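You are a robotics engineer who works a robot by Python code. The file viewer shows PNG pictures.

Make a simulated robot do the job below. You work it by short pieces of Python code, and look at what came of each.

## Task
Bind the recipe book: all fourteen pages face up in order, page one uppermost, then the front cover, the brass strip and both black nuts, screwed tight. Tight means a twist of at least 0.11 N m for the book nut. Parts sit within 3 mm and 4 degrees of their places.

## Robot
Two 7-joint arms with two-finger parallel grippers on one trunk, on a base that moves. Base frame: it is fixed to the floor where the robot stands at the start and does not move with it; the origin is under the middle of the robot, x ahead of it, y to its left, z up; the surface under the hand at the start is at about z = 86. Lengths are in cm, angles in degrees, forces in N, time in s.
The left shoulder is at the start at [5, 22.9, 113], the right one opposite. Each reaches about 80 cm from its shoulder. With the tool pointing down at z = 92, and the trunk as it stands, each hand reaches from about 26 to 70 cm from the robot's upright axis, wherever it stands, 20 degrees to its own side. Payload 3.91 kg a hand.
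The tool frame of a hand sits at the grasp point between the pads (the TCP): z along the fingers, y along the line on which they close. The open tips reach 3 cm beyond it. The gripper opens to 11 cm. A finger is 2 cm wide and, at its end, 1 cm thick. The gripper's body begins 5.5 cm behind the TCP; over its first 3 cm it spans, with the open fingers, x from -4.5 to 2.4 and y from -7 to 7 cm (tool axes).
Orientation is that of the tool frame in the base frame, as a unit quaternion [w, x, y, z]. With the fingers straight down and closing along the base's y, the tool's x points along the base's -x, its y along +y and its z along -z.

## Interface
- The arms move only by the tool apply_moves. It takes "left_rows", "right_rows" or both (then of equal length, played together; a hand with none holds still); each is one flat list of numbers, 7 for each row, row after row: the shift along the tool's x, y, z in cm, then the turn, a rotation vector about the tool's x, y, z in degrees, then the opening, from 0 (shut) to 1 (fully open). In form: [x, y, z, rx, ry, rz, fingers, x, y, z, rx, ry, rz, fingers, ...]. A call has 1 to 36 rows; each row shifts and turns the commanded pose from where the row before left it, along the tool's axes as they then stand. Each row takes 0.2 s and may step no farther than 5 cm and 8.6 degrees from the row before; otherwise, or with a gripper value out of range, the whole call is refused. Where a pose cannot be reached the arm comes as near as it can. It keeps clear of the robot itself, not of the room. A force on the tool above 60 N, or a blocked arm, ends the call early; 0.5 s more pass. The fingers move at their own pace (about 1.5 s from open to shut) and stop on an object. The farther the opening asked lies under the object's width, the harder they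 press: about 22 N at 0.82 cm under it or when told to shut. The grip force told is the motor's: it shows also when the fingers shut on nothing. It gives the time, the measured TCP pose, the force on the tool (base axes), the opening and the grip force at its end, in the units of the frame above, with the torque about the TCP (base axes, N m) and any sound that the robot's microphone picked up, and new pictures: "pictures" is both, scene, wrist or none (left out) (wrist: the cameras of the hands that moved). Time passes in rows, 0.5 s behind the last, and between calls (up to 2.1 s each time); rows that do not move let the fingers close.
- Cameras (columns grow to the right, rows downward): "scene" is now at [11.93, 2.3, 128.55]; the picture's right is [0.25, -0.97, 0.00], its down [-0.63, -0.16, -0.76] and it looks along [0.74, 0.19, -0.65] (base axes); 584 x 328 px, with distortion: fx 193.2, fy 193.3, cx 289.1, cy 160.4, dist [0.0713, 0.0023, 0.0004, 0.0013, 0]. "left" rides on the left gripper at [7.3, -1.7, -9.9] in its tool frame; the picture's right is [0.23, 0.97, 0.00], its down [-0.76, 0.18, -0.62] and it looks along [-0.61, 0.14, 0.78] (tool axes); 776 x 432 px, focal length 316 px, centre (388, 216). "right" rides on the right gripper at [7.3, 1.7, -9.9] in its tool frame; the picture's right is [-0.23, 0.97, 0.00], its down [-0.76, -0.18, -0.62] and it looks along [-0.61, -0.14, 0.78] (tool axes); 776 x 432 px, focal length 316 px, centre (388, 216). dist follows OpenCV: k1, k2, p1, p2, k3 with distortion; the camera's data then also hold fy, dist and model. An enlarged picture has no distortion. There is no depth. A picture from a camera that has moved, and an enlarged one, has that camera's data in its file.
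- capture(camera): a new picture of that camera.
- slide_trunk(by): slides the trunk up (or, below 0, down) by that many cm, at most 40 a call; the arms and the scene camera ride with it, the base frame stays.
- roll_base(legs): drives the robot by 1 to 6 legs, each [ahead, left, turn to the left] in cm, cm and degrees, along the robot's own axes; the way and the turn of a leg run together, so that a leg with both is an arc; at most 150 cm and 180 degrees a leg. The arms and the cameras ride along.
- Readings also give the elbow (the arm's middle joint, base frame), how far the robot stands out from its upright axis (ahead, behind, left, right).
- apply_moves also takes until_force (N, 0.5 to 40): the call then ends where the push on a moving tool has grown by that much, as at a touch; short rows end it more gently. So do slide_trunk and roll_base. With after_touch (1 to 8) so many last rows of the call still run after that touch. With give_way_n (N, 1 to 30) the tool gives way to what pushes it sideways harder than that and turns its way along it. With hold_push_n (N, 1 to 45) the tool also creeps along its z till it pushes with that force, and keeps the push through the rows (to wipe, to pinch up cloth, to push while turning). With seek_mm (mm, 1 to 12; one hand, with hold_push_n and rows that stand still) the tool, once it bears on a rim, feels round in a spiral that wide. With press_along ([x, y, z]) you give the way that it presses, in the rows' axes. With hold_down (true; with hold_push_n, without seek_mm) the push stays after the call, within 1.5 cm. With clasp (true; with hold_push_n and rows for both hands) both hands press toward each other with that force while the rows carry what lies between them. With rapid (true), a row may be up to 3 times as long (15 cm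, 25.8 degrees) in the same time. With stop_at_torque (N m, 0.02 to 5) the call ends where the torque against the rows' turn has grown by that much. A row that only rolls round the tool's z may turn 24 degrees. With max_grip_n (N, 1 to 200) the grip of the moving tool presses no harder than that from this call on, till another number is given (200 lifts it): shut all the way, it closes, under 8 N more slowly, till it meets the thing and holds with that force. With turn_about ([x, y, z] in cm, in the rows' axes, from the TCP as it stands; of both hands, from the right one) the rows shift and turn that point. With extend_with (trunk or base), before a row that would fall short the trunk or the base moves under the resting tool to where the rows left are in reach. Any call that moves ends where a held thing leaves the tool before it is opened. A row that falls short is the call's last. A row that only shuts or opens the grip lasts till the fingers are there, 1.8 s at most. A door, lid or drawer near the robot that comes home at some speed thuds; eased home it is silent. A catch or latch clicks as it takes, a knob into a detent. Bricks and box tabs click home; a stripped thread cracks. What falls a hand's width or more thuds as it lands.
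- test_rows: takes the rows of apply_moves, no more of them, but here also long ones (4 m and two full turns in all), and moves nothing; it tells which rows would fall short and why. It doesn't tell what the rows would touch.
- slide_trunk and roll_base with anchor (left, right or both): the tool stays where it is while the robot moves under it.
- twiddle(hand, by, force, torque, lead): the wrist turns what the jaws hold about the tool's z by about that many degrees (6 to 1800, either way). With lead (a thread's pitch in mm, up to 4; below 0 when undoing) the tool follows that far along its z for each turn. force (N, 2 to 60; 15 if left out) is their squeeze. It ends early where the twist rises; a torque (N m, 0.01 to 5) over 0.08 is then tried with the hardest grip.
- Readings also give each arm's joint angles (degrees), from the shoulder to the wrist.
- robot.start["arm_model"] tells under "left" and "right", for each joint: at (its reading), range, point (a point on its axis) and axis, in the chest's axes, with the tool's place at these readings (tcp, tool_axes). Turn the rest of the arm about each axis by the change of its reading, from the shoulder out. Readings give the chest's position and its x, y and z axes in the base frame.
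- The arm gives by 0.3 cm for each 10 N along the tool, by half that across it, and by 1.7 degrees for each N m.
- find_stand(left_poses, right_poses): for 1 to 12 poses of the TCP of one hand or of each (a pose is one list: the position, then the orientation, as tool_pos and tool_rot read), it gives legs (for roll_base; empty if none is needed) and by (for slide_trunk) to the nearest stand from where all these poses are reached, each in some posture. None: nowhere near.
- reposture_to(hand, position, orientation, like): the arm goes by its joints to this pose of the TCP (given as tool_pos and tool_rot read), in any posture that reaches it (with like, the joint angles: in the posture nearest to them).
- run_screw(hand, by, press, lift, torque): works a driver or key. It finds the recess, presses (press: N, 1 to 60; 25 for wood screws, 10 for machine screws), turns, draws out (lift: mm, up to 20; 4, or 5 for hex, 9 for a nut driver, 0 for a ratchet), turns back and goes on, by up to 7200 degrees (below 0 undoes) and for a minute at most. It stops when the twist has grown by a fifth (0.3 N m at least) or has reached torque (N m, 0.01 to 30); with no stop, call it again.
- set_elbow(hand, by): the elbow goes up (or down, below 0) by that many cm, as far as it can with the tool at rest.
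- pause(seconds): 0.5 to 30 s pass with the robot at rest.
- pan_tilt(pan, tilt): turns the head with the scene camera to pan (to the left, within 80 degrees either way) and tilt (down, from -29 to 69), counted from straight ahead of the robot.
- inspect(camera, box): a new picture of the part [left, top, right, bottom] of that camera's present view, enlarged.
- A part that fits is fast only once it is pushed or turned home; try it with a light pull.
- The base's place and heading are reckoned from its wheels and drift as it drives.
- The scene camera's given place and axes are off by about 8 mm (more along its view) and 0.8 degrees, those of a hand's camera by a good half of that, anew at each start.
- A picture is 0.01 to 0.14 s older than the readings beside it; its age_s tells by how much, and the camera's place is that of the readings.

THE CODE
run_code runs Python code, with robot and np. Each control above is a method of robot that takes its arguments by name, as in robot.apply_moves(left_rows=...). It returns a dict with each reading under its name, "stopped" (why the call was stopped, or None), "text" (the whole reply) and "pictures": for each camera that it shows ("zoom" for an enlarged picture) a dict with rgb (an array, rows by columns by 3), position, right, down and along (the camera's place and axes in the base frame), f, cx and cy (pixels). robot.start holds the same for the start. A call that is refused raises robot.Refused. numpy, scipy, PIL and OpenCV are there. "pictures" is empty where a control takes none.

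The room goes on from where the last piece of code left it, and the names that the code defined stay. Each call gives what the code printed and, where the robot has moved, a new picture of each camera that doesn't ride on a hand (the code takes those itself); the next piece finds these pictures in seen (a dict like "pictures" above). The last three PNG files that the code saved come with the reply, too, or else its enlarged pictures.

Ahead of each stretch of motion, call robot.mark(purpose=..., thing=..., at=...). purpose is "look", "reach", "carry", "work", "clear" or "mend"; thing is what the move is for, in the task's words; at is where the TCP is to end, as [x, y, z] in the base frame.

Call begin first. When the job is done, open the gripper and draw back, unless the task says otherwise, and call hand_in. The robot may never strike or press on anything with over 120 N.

Request:
begin()

```text
The code runs in /workdir/runs/start0.
clock: 0.0
left_tool_pos: [35.49, 21.83, 118.49]
left_tool_rot: [0.001, 0.001, 1.0, -0.001]
left_wrist_force: [-0.2, 1.7, 0.1]
left_ft_torque: [0.0, 0.01, -0.03]
left_gripper_width: 10.99
left_finger_force: 0.1
left_joint angles: [-18.4, 137.6, 47.3, 108.1, 138.2, -91.3, 46.5]
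left_elbow: [13.58, 42.67, 135.09]
right_tool_pos: [40.73, -8.69, 115.88]
right_tool_rot: [0.0, 0.001, 1.0, 0.0]
right_wrist_force: [-0.1, 0.2, -0.3]
right_ft_torque: [0.0, 0.0, -0.03]
right_gripper_width: 11.0
right_finger_force: 0.0
right_joint angles: [106.0, 25.1, -69.4, 94.6, -71.6, 115.2, -103.6]
right_elbow: [32.75, -34.35, 121.76]
trunk travel left (down, up): [-35.0, 15.3]
robot x, y, heading: [0.05, 0.18, -0.1]
stands out: [45.3, 29.5, 50.1, 41.1]
chest position: [0.01, -0.02, 112.93]
chest axes: [[1.0, 0.0, 0.0], [0.0, 1.0, 0.0], [0.0, 0.0, 1.0]]
head pan, tilt: [14.3, 40.2]
at 0 s; pictures: scene
```

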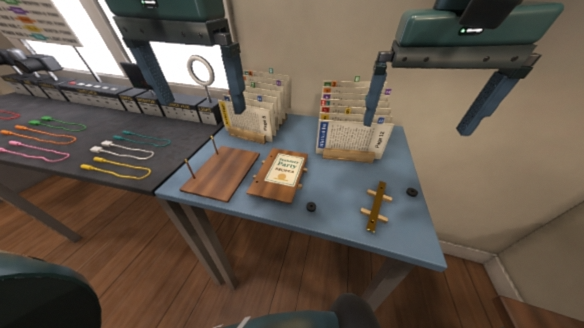

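```python
import numpy as np, cv2
from PIL import Image
print(robot.start.keys())
print(robot.start['arm_model'])
def save(p,name):
    Image.fromarray(p['rgb']).save(name)
s=robot.start['pictures']['scene']
print({k:v for k,v in s.items() if k!='rgb'})
r=robot.inspect(camera='scene',box=[170,110,330,220]); save(r['pictures']['zoom'],'z1.png'); z1=r['pictures']['zoom']
print({k:v for k,v in z1.items() if k!='rgb'}, z1['rgb'].shape)
r=robot.inspect(camera='scene',box=[200,55,330,155]); save(r['pictures']['zoom'],'z2.png'); z2=r['pictures']['zoom']
r=robot.inspect(camera='scene',box=[295,65,425,175]); save(r['pictures']['zoom'],'z3.png'); z3=r['pictures']['zoom']
```

```text
dict_keys(['stopped', 'text', 'clock', 'left_tool_pos', 'left_tool_rot', 'left_wrist_force', 'left_ft_torque', 'left_gripper_width', 'left_finger_force', 'left_joint angles', 'left_elbow', 'right_tool_pos', 'right_tool_rot', 'right_wrist_force', 'right_ft_torque', 'right_gripper_width', 'right_finger_force', 'right_joint angles', 'right_elbow', 'trunk travel left (down, up)', 'robot x, y, heading', 'stands out', 'chest position', 'chest axes', 'head pan, tilt', 'pictures', 'arm_model'])
{'left': {'at': [-18.45, 137.56, 47.31, 108.1, 138.2, -91.3, 46.51], 'range': [[-66.0, 170.0], [-23.0, 147.0], [-147.0, 147.0], [2.0, 144.0], [-164.0, 164.0], [-115.0, 115.0], [-172.0, 172.0]], 'point': [[5.0, 16.46, 0.0], [5.0, 22.9, 0.0], [7.17, 29.18, 6.51], [13.84, 42.73, 22.21], [21.39, 36.72, 23.95], [35.42, 21.92, 24.48], [35.43, 21.91, 18.98]], 'axis': [[0.0, -1.0, 0.0], [0.9486, 0.0, -0.3164], [-0.2335, -0.6748, -0.7001], [0.5525, 0.5004, -0.6666], [-0.688, 0.7253, -0.0258], [-0.7255, -0.6882, 0.0004], [-0.0019, 0.0026, 1.0]], 'slides': [False, False, False, False, False, False, False], 'tcp': [35.46, 21.87, 5.48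], 'tool_axes': [[-1.0, 0.0, -0.0019], [0.0, 1.0, -0.0026], [0.0019, -0.0026, -1.0]]}, 'right': {'at': [106.01, 25.09, -69.44, 94.61, -71.62, 115.16, -103.58], 'range': [[-66.0, 170.0], [-23.0, 147.0], [-147.0, 147.0], [2.0, 144.0], [-164.0, 164.0], [-115.0, 115.0], [-172.0, 172.0]], 'point': [[5.0, -16.46, 0.0], [5.0, -22.9, 0.0], [13.1, -26.84, 2.32], [32.56, -34.35, 8.64], [36.39, -26.62, 13.29], [40.75, -8.68, 21.97], [40.75, -8.67, 16.47]], 'axis': [[0.0, -1.0, 0.0], [0.2757, 0.0, -0.9612], [0.8706, -0.424, 0.2497], [-0.4013, -0.3181, 0.8589], [0.2139, 0.8793, 0.4255], [-0.9717, 0.2361, 0.0006], [-0.0005, 0.0005, -1.0]], 'slides': [False, False, False, False, False, False, False], 'tcp': [40.75, -8.67, 2.97], 'tool_axes': [[-1.0, 0.0013, 0.0005], [0.0013, 1.0, 0.0005], [-0.0005, 0.0005, -1.0]]}}
{'position': array([ 11.93,   2.3 , 128.55]), 'right': array([ 0.247, -0.969,  0.   ]), 'down': array([-0.6252, -0.1594, -0.764 ]), 'along': array([ 0.7403,  0.1887, -0.6452]), 'f': 193.2, 'cx': 289.1, 'cy': 160.4, 'fy': 193.3, 'dist': array([0.0713, 0.0023, 0.0004, 0.0013, 0.    ]), 'model': 'radial', 'age_s': 0.032}
{'position': array([ 11.93,   2.3 , 128.55]), 'right': array([ 0.247, -0.969,  0.   ]), 'down': array([-0.6252, -0.1594, -0.764 ]), 'along': array([ 0.7403,  0.1887, -0.6452]), 'f': 580.1, 'cx': 405.4, 'cy': 150.1, 'age_s': 0.032} (327, 584, 3)
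at 0 s; pictures: z1.png, z2.png, z3.png
```

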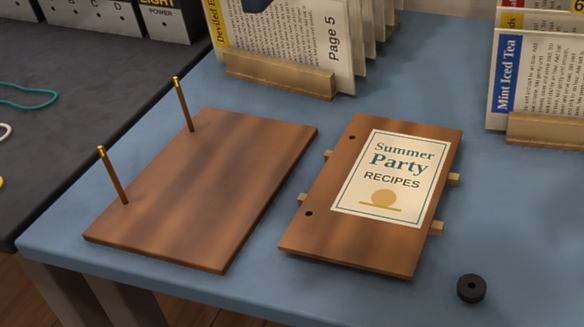

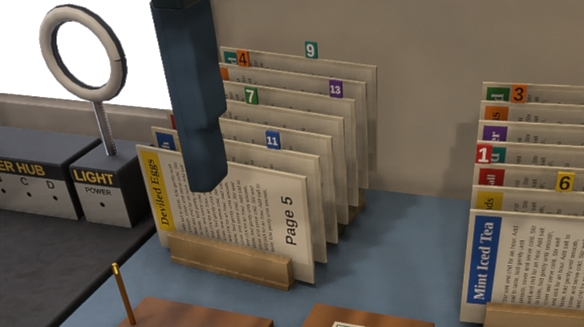

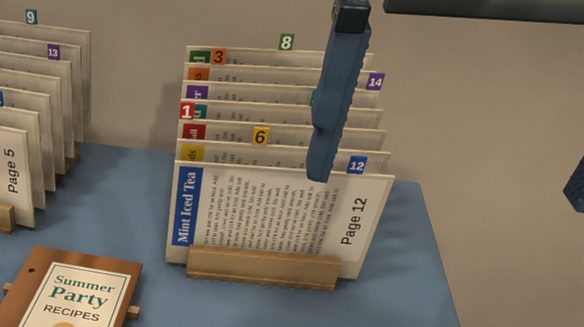

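```python
L0=robot.capture(camera='left')['pictures']['left']; save(L0,'l.png')
R0=robot.capture(camera='right')['pictures']['right']; save(R0,'r.png')
print({k:v for k,v in L0.items() if k!='rgb'})
print({k:v for k,v in R0.items() if k!='rgb'})
r=robot.inspect(camera='scene',box=[295,160,445,260]); save(r['pictures']['zoom'],'z4.png'); z4=r['pictures']['zoom']
```

```text
{'position': array([ 28.11,  20.25, 128.2 ]), 'right': array([-0.228 ,  0.9736, -0.0043]), 'down': array([0.7602, 0.1808, 0.624 ]), 'along': array([ 0.6083,  0.1389, -0.7815]), 'f': 316.3, 'cx': 388.0, 'cy': 216.0, 'age_s': 0.048}
{'position': array([ 33.51,  -6.94, 125.88]), 'right': array([0.227 , 0.9739, 0.002 ]), 'down': array([ 0.7625, -0.179 ,  0.6218]), 'along': array([ 0.6059, -0.1397, -0.7832]), 'f': 316.3, 'cx': 388.0, 'cy': 216.0, 'age_s': 0.034}
at 0 s; pictures: l.png, r.png, z4.png
```

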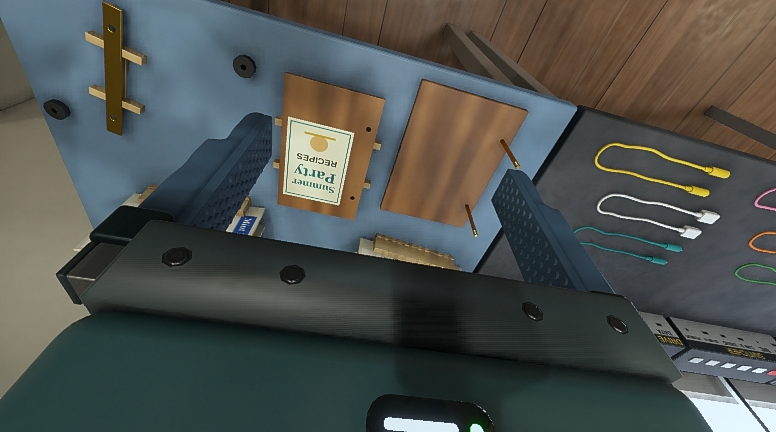

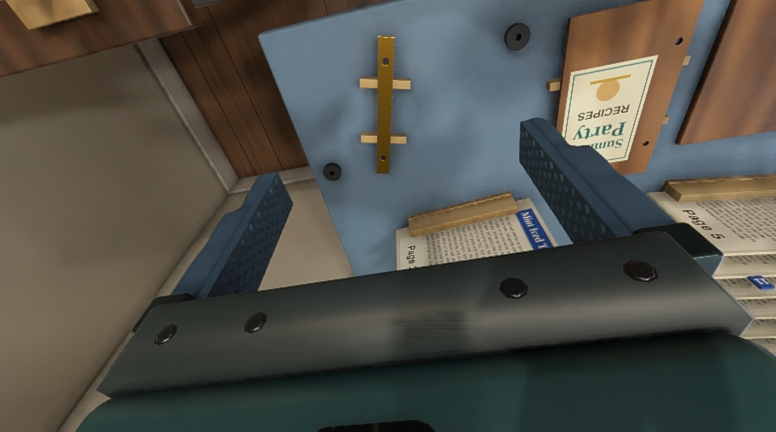

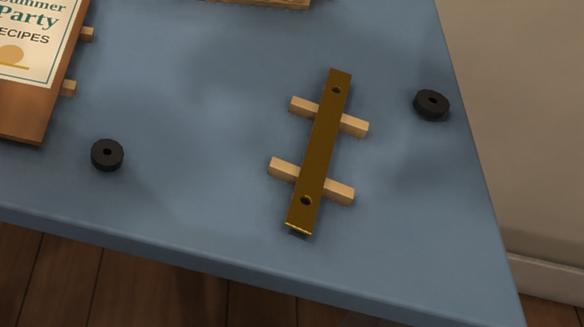

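```python
def ray(p,u,v):
    if 'dist' in p and p.get('dist') is not None:
        K=np.array([[p['f'],0,p['cx']],[0,p['fy'],p['cy']],[0,0,1]])
        x,y=cv2.undistortPoints(np.array([[[u,v]]],float),K,np.array(p['dist']))[0,0]
    else:
        x=(u-p['cx'])/p['f']; y=(v-p['cy'])/p['f']
    d=x*np.array(p['right'])+y*np.array(p['down'])+np.array(p['along'])
    return np.array(p['position'],float), d/np.linalg.norm(d)
def onz(p,u,v,z):
    o,d=ray(p,u,v); return o+d*(z-o[2])/d[2]
def tri(*obs):
    A=np.zeros((3,3));b=np.zeros(3);rs=[]
    for p,u,v in obs:
        o,d=ray(p,u,v);M=np.eye(3)-np.outer(d,d);A+=M;b+=M@o;rs.append((o,M))
    x=np.linalg.solve(A,b)
    return x,[round(float(np.linalg.norm(M@(x-o))),2) for o,M in rs]
def proj(p,X):
    d=np.array(X,float)-p['position']
    x=d@p['right']/(d@p['along']);y=d@p['down']/(d@p['along'])
    if p.get('dist') is not None:
        k1,k2,p1,p2,k3=p['dist'];r2=x*x+y*y;f=1+k1*r2+k2*r2*r2
        x,y=x*f+2*p1*x*y+p2*(r2+2*x*x),y*f+p1*(r2+2*y*y)+2*p2*x*y
    return np.array([p['cx']+p['f']*x,p['cy']+p['f']*y])
def zoom(cam,box,name=None,up=1):
    z=robot.inspect(camera=cam,box=[int(b) for b in box])['pictures']['zoom']
    if name:
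        im=Image.fromarray(z['rgb'])
        if up!=1: im=im.resize((int(im.width*up),int(im.height*up)),Image.LANCZOS)
        im.save(name)
    return z
np.set_printoptions(precision=2,suppress=True,linewidth=150)
za=zoom('scene',[170,125,270,205],'a.png',2)
zb=zoom('left',[370,70,560,250],'b.png',2)
zc=zoom('scene',[205,60,305,150],'c.png',2)
for z in (za,zb,zc): print(z['rgb'].shape,z['f'],z['cx'],z['cy'])
```

```text
(327, 584, 3) 794.1 570.2 144.9
(432, 776, 3) 759.1 203.2 350.4
(327, 584, 3) 716.8 416.6 365.5
at 0 s; pictures: a.png, b.png, c.png
```

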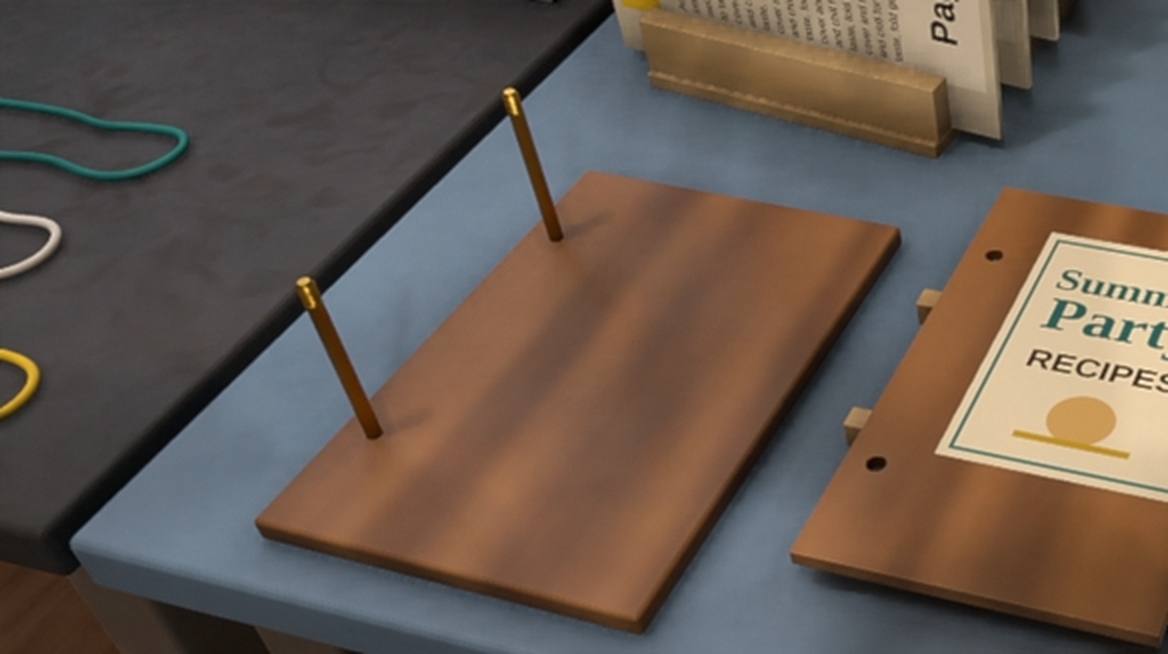

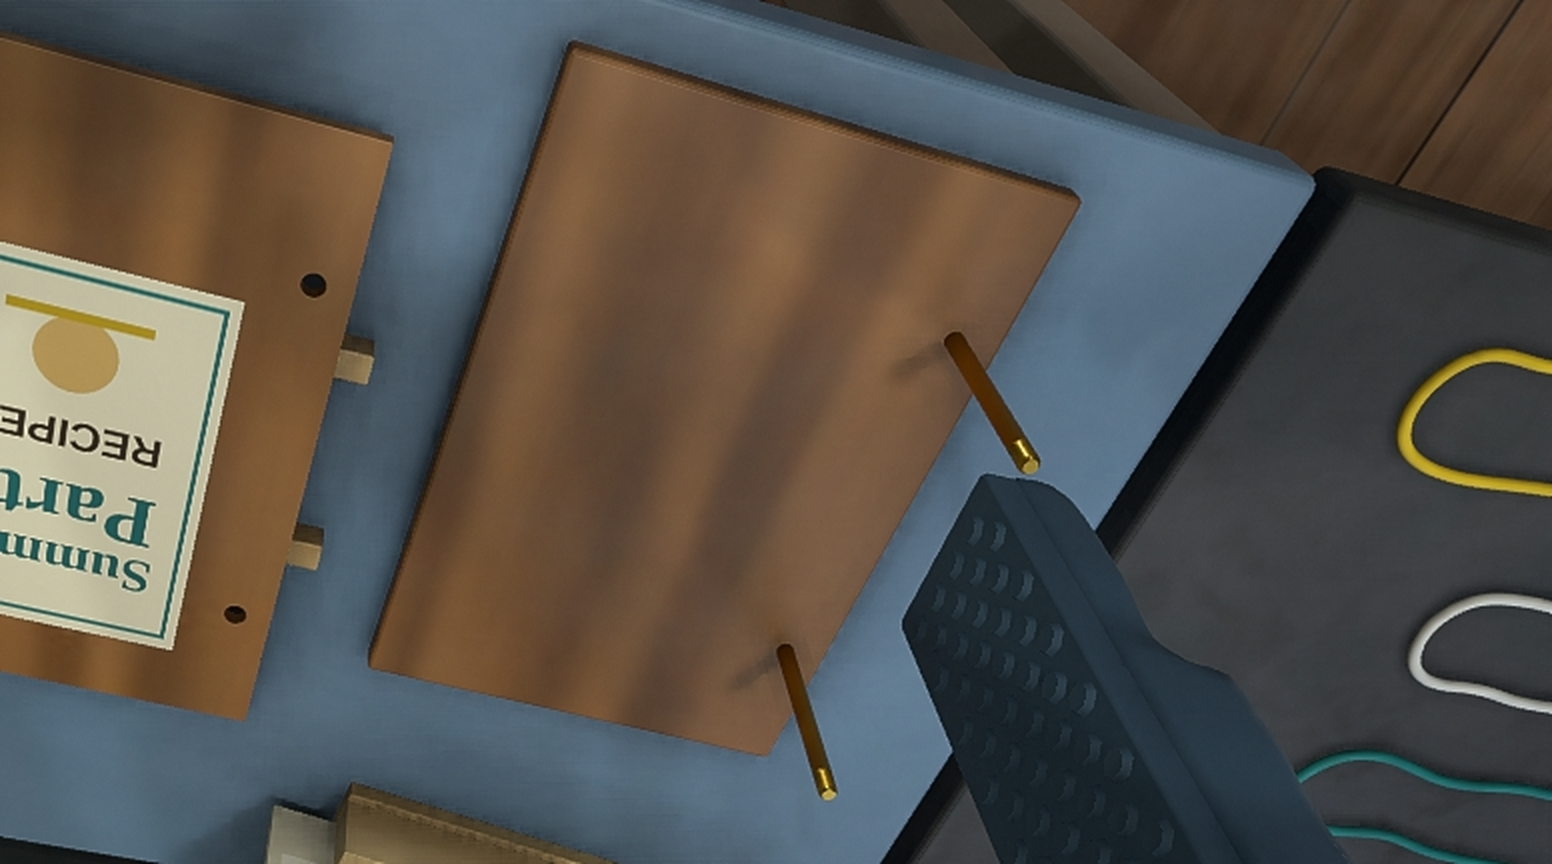

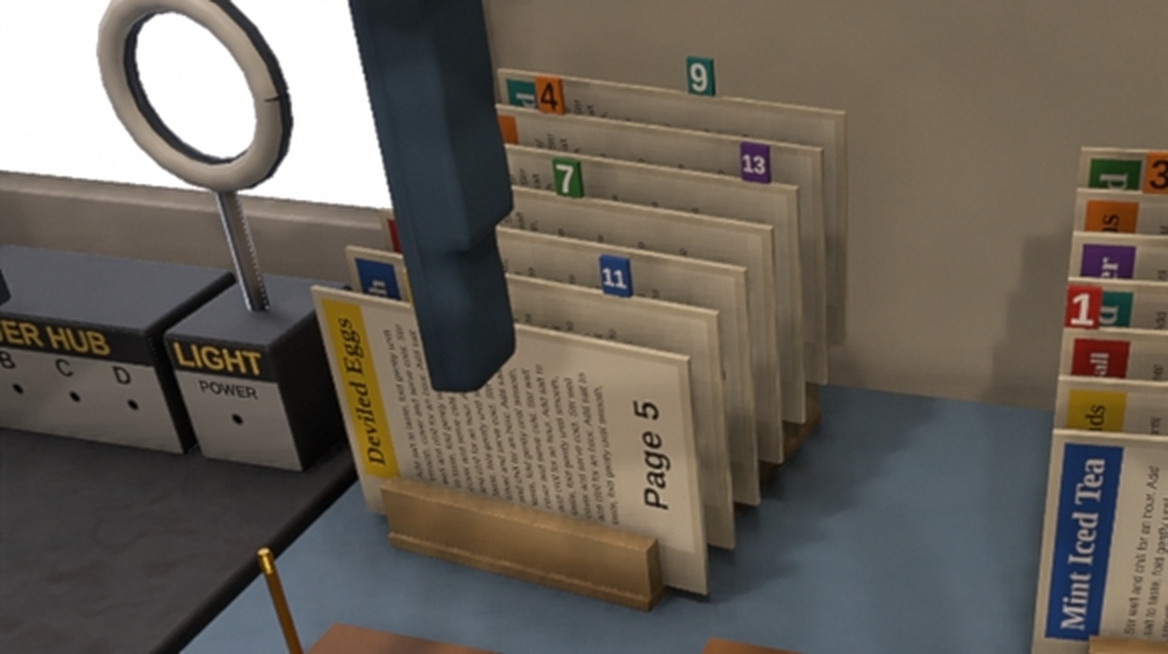

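```python
def T2(*obs):
    x,r=tri(*[(p,(u+.5)/s-.5,(v+.5)/s-.5) for p,u,v,s in obs]); return x,r
for n,a,b in [('post near top',(305,284),(1030,465)),('post far top',(510,93),(827,794)),('post near base',(374,435),(953,340)),('post far base',(556,238),(785,650)),
 ('bc near-left',(256,522),(1081,203)),('bc near right',(640,618),(570,52)),('bc far right',(899,228),(370,665)),('bc far left',(590,171),(768,755)),
 ('fc hole near',(876,463),(313,285)),('fc hole far',(994,255),(235,614)),('fc near left',(791,554),(392,142)),('fc far left',(1005,187),(245,719)),('table corner',(72,540),(1313,185))]:
    print(n,*T2((za,*a,2),(zb,*b,2)))
zd=zoom('scene',[305,70,405,170],'a.png',2)
ze=zoom('right',[370,170,590,280],'b.png',2)
zf=zoom('right',[620,160,776,340],'c.png',2)
```

```text
post near top [43.26 38.88 95.36] [0.54, 0.54]
post far top [54.64 38.31 95.46] [0.63, 0.63]
post near base [43.31 38.92 88.3 ] [0.6, 0.6]
post far base [54.69 38.36 88.43] [0.71, 0.71]
bc near-left [38.96 40.57 88.05] [0.6, 0.6]
bc near right [38.57 26.21 87.72] [0.66, 0.66]
bc far right [59.09 25.34 87.86] [0.86, 0.86]
bc far left [59.29 39.54 88.26] [0.81, 0.81]
fc hole near [45.9  20.97 88.59] [0.72, 0.72]
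fc hole far [57.53 20.61 88.58] [0.83, 0.83]
fc near left [41.63 22.25 88.41] [0.68, 0.68]
fc far left [61.86 21.6  88.57] [0.9, 0.9]
table corner [37.2  46.68 87.46] [0.57, 0.57]
at 0 s; pictures: a.png, b.png, c.png
```

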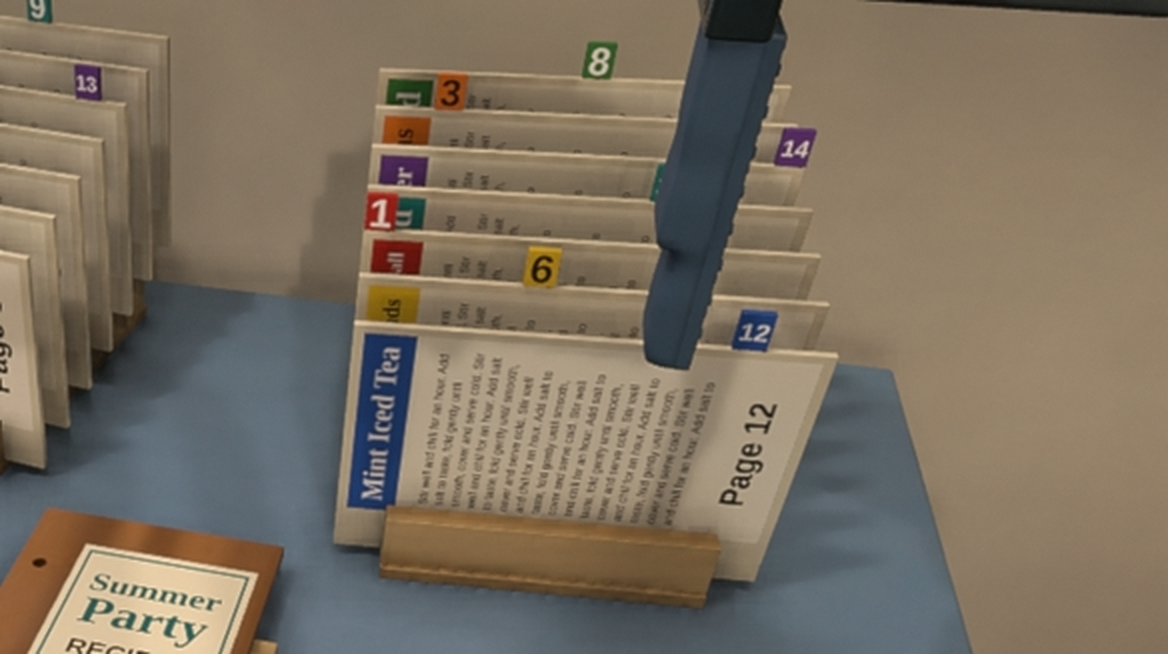

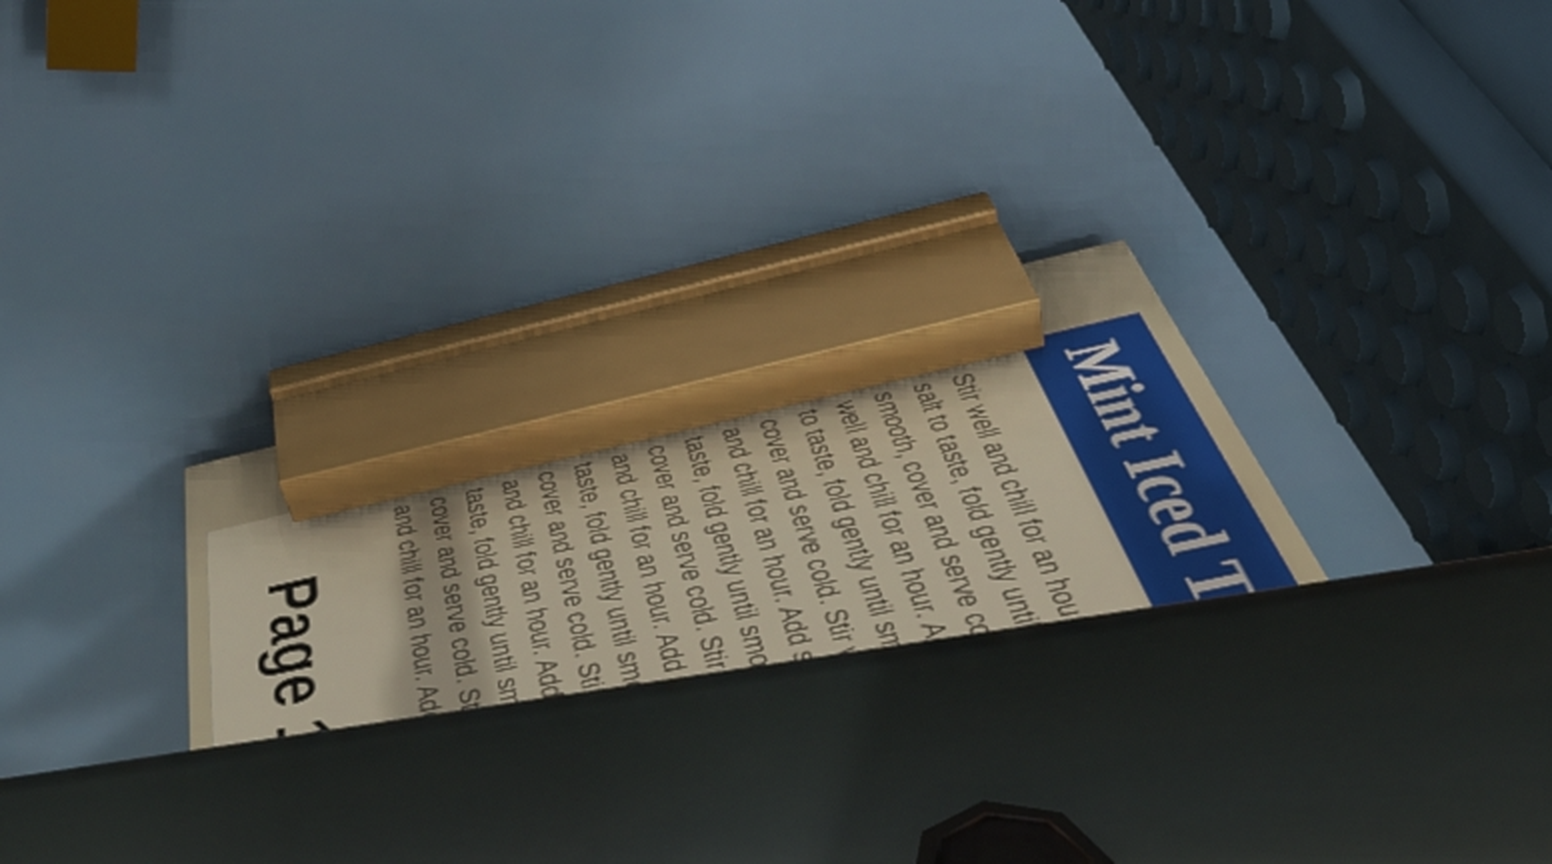

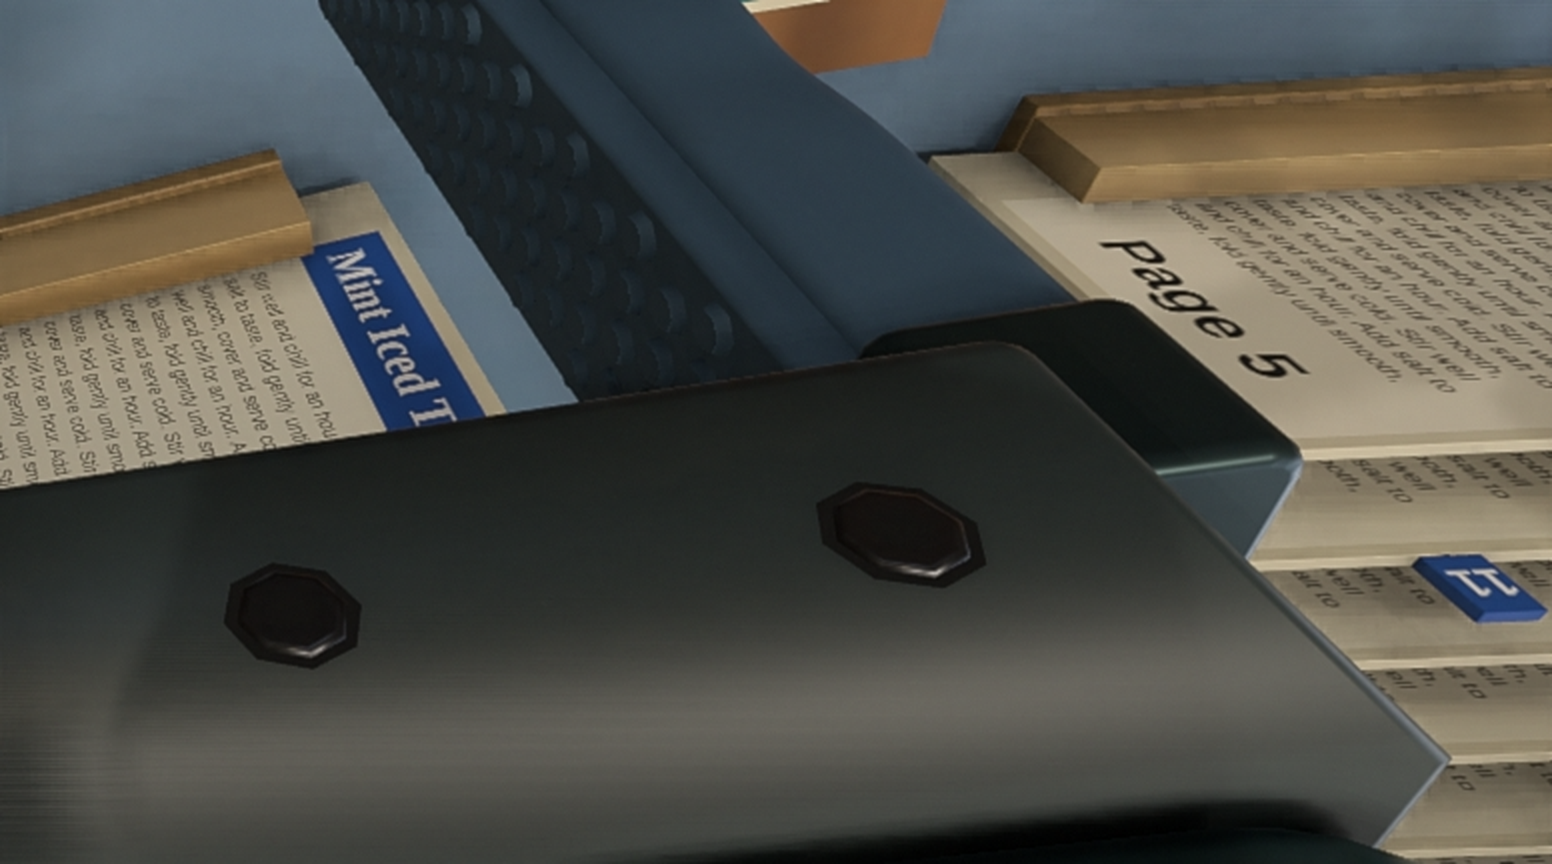

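```python
zg=zoom('right',[300,10,560,190],'a.png',2)
zh=zoom('left',[30,0,290,150],'b.png',2)
zi=zoom('scene',[295,170,435,245],'c.png',2)
```

```text
at 0 s; pictures: a.png, b.png, c.png
```

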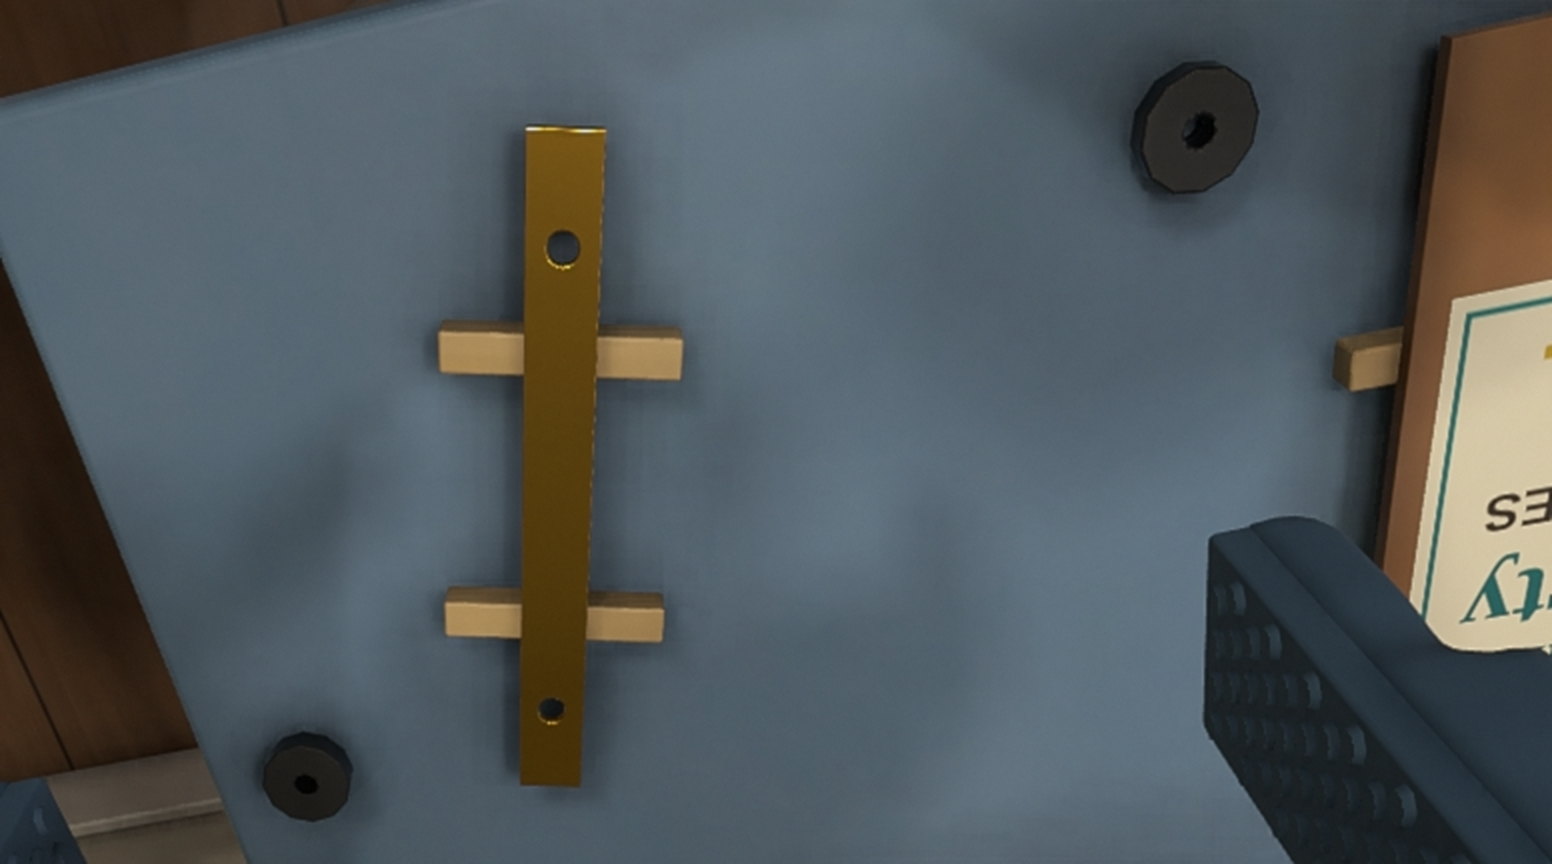

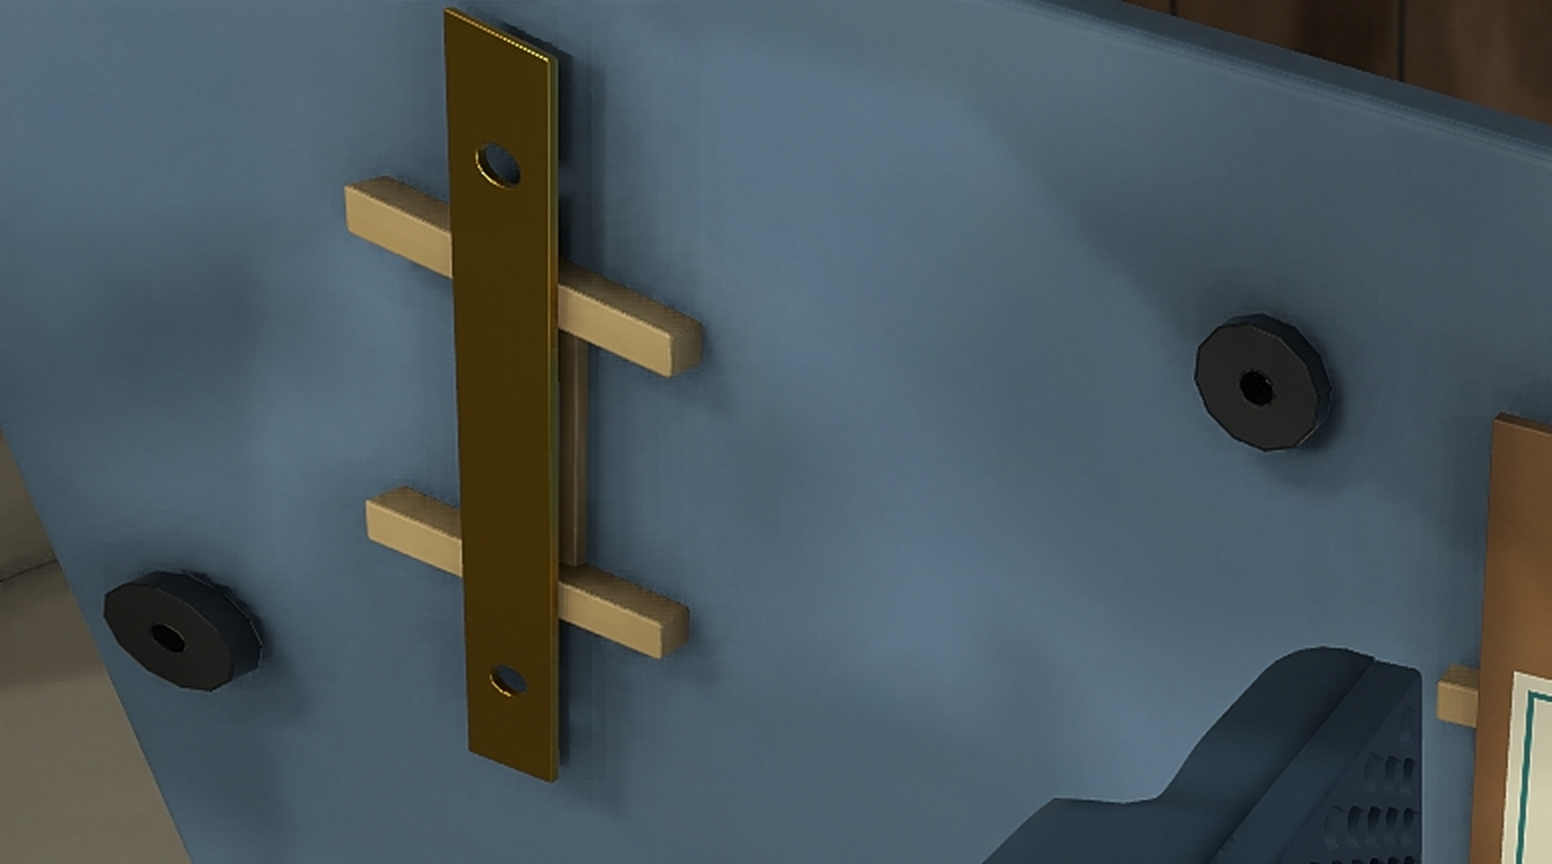

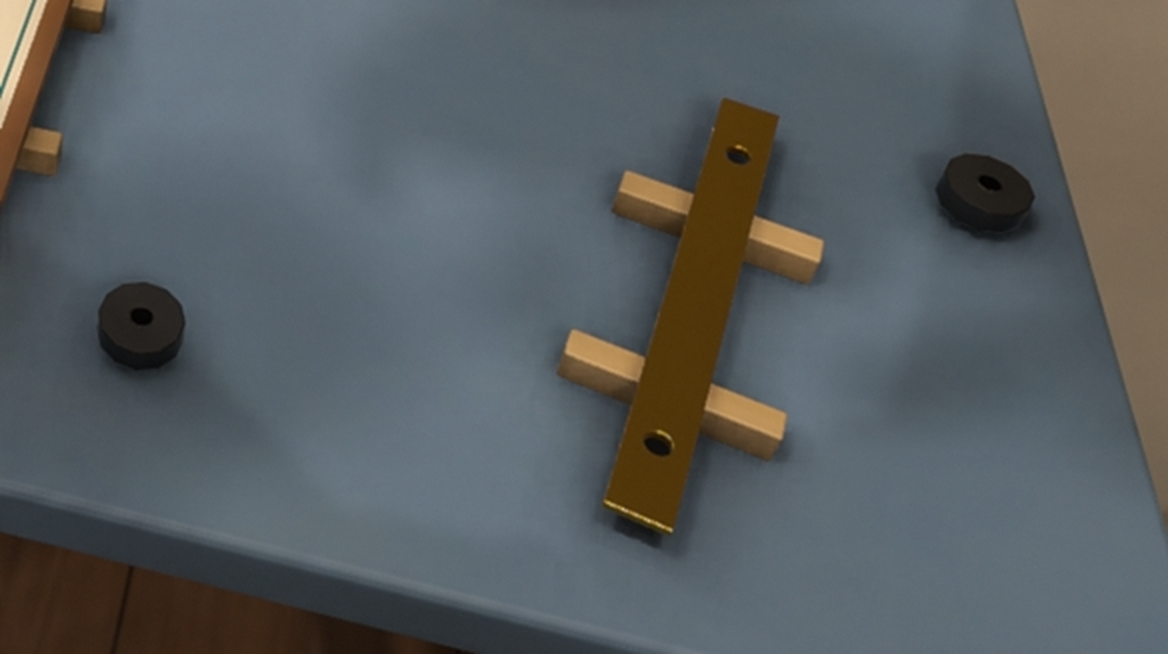

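```python
zj=zoom('right',[500,0,776,190],'a.png',2)
zk=zoom('left',[220,60,480,280],'b.png',2)
zl=zoom('scene',[240,140,320,215],'c.png',2)
```

```text
at 0 s; pictures: a.png, b.png, c.png
```

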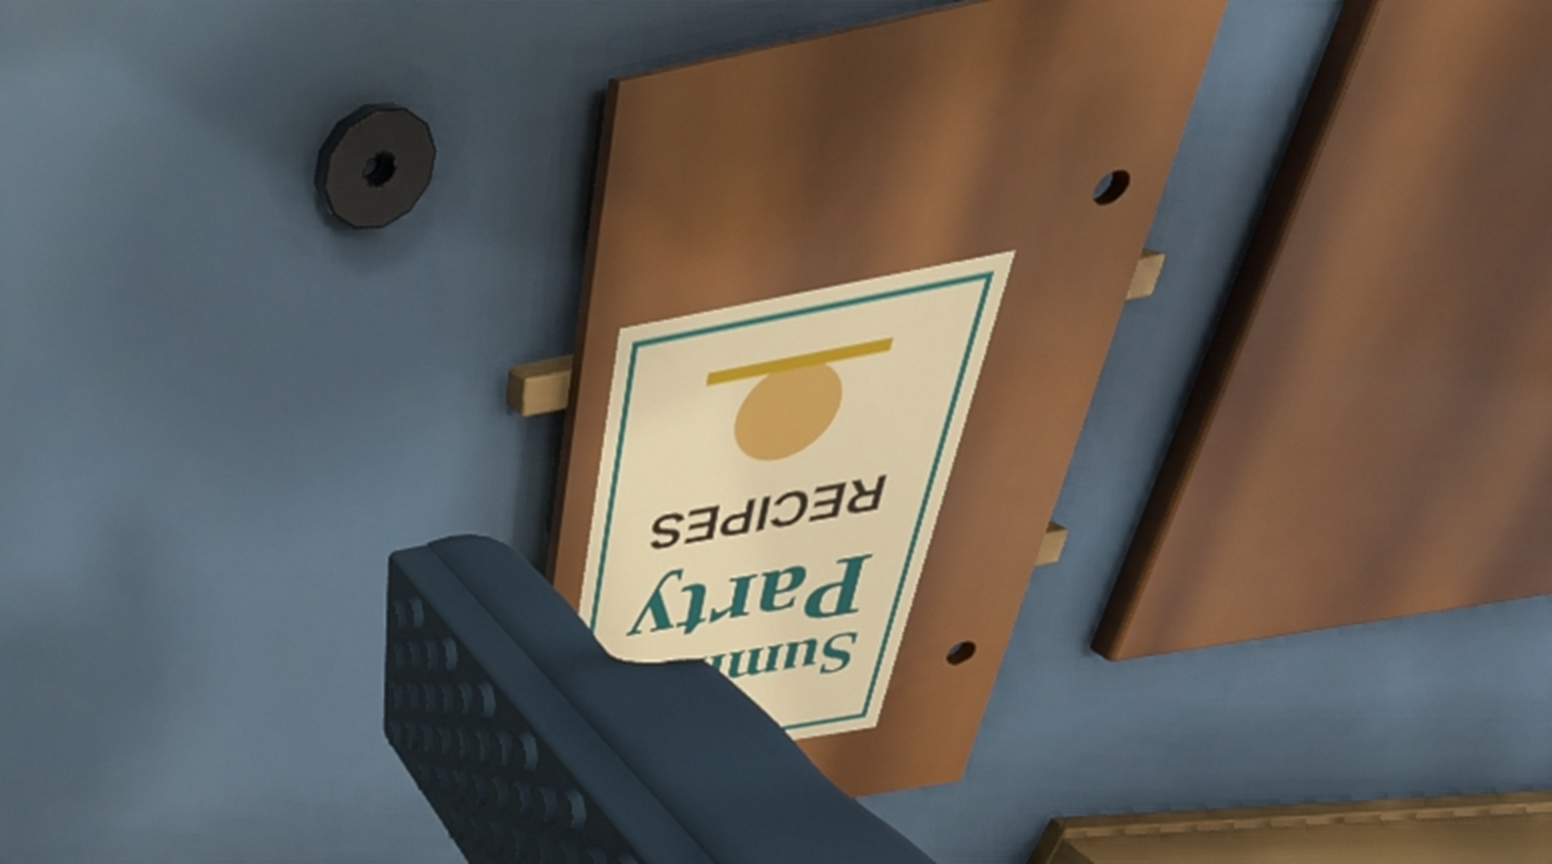

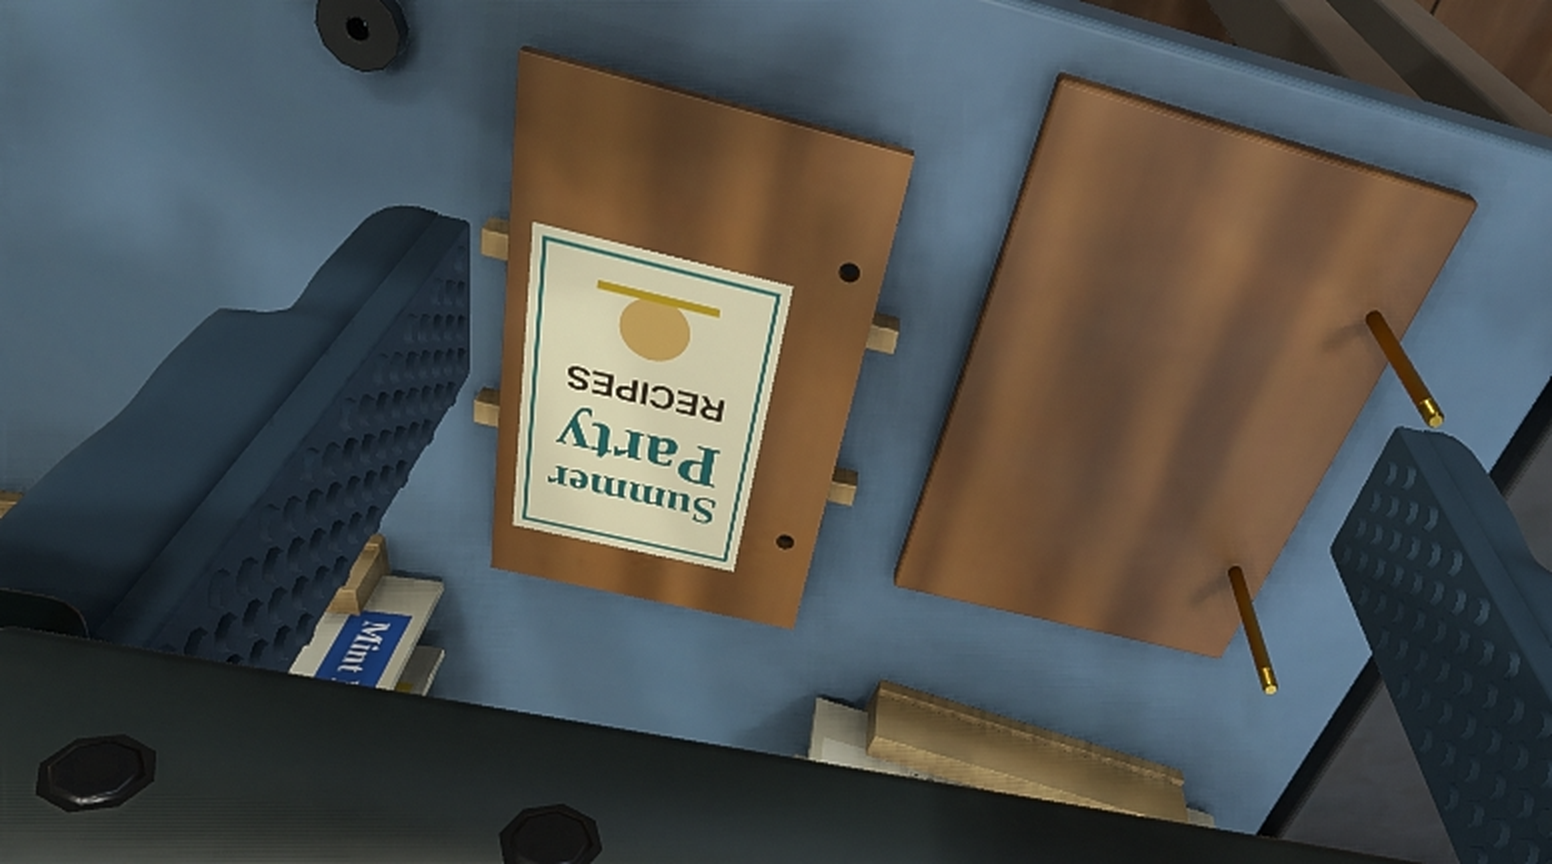

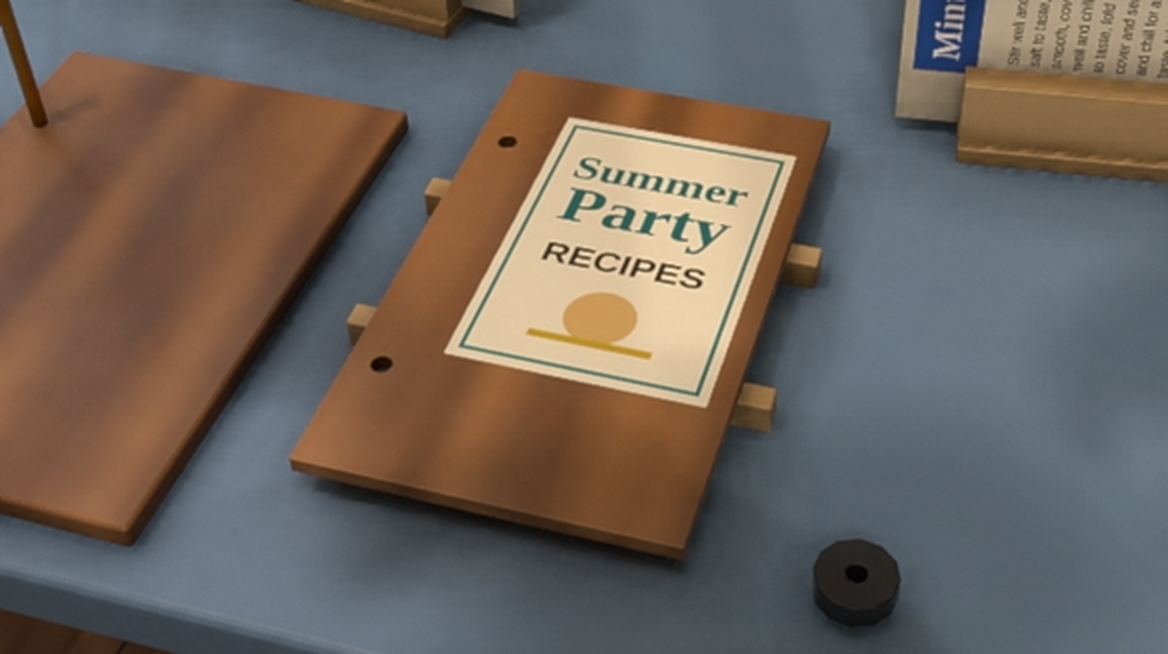

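```python
from scipy.spatial.transform import Rotation as Rot
from scipy.optimize import least_squares
def q2R(q): return Rot.from_quat([q[1],q[2],q[3],q[0]]).as_matrix()
def R2q(R):
    q=Rot.from_matrix(R).as_quat(); return [float(q[3]),float(q[0]),float(q[1]),float(q[2])]
CAL={'scene':np.zeros(6),'left':np.zeros(6),'right':np.zeros(6)}
def camR(p):
    M=np.array([p['right'],p['down'],p['along']],float).T
    U,_,V=np.linalg.svd(M); return U@V
def corr(p,cam,c=None):
    c=CAL[cam] if c is None else c
    R=camR(p); q=dict(p); q['position']=np.array(p['position'])+R@c[:3]
    R=R@Rot.from_rotvec(np.radians(c[3:])).as_matrix()
    q['right'],q['down'],q['along']=R.T; return q
OBS=[]  # (pic,cam,name,u,v)
def add(p,cam,s,**pts):
    for n,(u,v) in pts.items(): OBS.append((p,cam,n,(u+.5)/s-.5,(v+.5)/s-.5))
add(za,'scene',2,pnt=(305,284),pft=(510,93),bnl=(256,522),bnr=(640,618),bfr=(899,228),bfl=(590,171),fhn=(876,463),fhf=(994,255),fnl=(791,554),ffl=(1005,187),lab_nl=(936,453),lab_fl=(1053,232))
add(zb,'left',2,pnt=(1030,465),pft=(827,794),bnl=(1081,203),bnr=(570,52),bfr=(370,665),bfl=(768,755),fhn=(313,285),fhf=(235,614),fnl=(392,142),ffl=(245,719),lab_nl=(245,303),lab_fl=(173,650))
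add(zg,'right',2,shn=(562,248),shf=(551,710),sfr=(521,785),sfl=(580,786),n1=(1199,130),n2=(306,784),lab_nr=(1452,298))
add(zh,'left',2,shn=(497,165),shf=(507,680),sfr=(469,750),sfl=(553,781),n1=(1256,387),n2=(167,637),lab_nr=(1515,672))
add(zi,'scene',2,shn=(659,443),shf=(738,154),sfr=(778,116),sfl=(724,98),n1=(141,316),n2=(989,183))
add(zj,'right',2,n1=(379,168),fhn=(1111,187),fhf=(961,652),lab_nr=(620,329),lab_nl=(1016,250),lab_fl=(876,726),ffl=(962,779),fnr=(619,82),bfr=(1111,660))
add(zk,'left',2,fhn=(849,272),fhf=(785,542),lab_nr=(533,223),lab_nl=(793,287),lab_fl=(734,571),lab_fr=(513,524),ffl=(794,628),fnr=(521,52),ffr=(492,566),fnl=(913,155),p12bl=(443,582),p5br=(817,698))
add(zl,'scene',2,fhn=(381,364),fhf=(507,142),lab_nr=(706,407),lab_nl=(444,351),lab_fl=(569,117),lab_fr=(796,156),ffl=(519,69),fnr=(685,550),ffr=(830,121),fnl=(290,459),n1=(856,573),p12bl=(895,117),p5br=(515,18))
add(ze,'right',2,p12bl=(1126,241),p12br=(185,468))
add(zd,'scene',2,p12bl=(333,543),p12br=(753,581))
add(zf,'right',2,p5br=(930,156),t11=(1510,610))
add(zc,'scene',2,p5br=(705,594),t11=(615,258))
st=robot.start
TL=(np.array(st['left_tool_pos']),q2R(st['left_tool_rot']));TR=(np.array(st['right_tool_pos']),q2R(st['right_tool_rot']))
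for nm,p,T,pts in [('left',zk,TL,[(1,-5.5,3),(-1,-5.5,3),(1,5.5,3),(-1,5.5,3)]),('right',zj,TR,[(1,5.5,3),(-1,5.5,3)])]:
    print(nm,[ (proj(p,T[0]+T[1]@np.array(x))*2).round() for x in pts])
LEVEL=[['bnl','bnr','bfr','bfl'],['fhn','fhf','fnl','ffl','fnr','ffr','lab_nl','lab_nr','lab_fl','lab_fr'],['shn','shf','sfr','sfl'],['n1','n2'],['pnt','pft'],['p12bl','p12br','p5br']]
def BA(OBS,LEVEL,extra=None,verbose=True):
    names=sorted({o[2] for o in OBS}); cams=['scene','left','right']
    X0=[]
    for n in names: X0.append(tri(*[(corr(p,c),u,v) for p,c,m,u,v in OBS if m==n])[0])
    x0=np.r_[np.concatenate([CAL[c] for c in cams]),np.ravel(X0)]
    sig={'scene':[.5,.5,.8,.5,.5,.5],'left':[.3,.3,.4,.3,.3,.3],'right':[.3,.3,.4,.3,.3,.3]}
    def f(x,ret=False):
        C={c:x[6*i:6*i+6] for i,c in enumerate(cams)}; P={n:x[18+3*i:21+3*i] for i,n in enumerate(names)}
        r=[];cache={}
        for p,c,n,u,v in OBS:
            if id(p) not in cache: cache[id(p)]=corr(p,c,C[c])
            r+=list((proj(cache[id(p)],P[n])-[u,v])/0.8)
        if ret: return C,P,np.array(r).reshape(-1,2)
        for c in cams: r+=list(C[c]/sig[c])
        for g in LEVEL:
            zz=np.array([P[n][2] for n in g if n in P]); r+=list((zz-zz.mean())/0.03)
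        if extra: r+=list(extra(C,P))
        return np.array(r)
    s=least_squares(f,x0,loss='soft_l1')
    C,P,r=f(s.x,True)
    if verbose:
        print(C); print('rms',np.sqrt((r**2).mean()))
        for o,e in zip(OBS,r):
            if np.abs(e).max()>2: print('big',o[1],o[2],e)
    return C,P
C,P=BA(OBS,LEVEL)
for n in P: print(n,P[n])
print(np.linalg.norm(P['pnt']-P['pft']),np.linalg.norm(P['fhn']-P['fhf']),np.linalg.norm(P['shn']-P['shf']))
```

```text
left [array([436., 258.]), array([438., 418.]), array([1385.,  462.]), array([1315.,  591.])]
right [array([327., 554.]), array([327., 739.])]
{'scene': array([-0.06,  0.23,  0.22, -0.41, -0.76,  0.5 ]), 'left': array([-0.05,  0.23, -0.29, -0.52, -0.16, -0.09]), 'right': array([ 0.01, -0.13,  0.16,  0.4 , -0.3 , -0.25])}
rms 0.40722994111451377
bfl [60.57 40.89 86.94]
bfr [59.94 26.   86.95]
bnl [39.39 41.75 86.94]
bnr [38.82 26.77 86.95]
ffl [62.56 22.13 87.86]
ffr [62.17  9.52 87.86]
fhf [58.13 21.08 87.86]
fhn [46.28 21.42 87.86]
fnl [41.85 22.68 87.86]
fnr [41.54 10.09 87.85]
lab_fl [60.1  19.26 87.86]
lab_fr [59.82 10.34 87.86]
lab_nl [47.25 19.63 87.87]
lab_nr [46.98 10.71 87.86]
n1 [42.18  5.06 87.37]
n2 [ 53.56 -19.81  87.37]
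p12bl [64.38  7.28 86.85]
p12br [ 66.15 -13.37  86.85]
p5br [67.24 23.91 86.85]
pft [55.89 39.63 94.26]
pnt [43.96 40.12 94.26]
sfl [ 55.31 -12.04  87.52]
sfr [ 54.88 -13.71  87.53]
shf [ 52.77 -12.29  87.53]
shn [41.31 -9.26 87.53]
t11 [ 70.97  28.4  102.17]
11.940053351046197 11.854882847358187 11.849421940351732
at 0 s; pictures: none, as the robot has not moved
```

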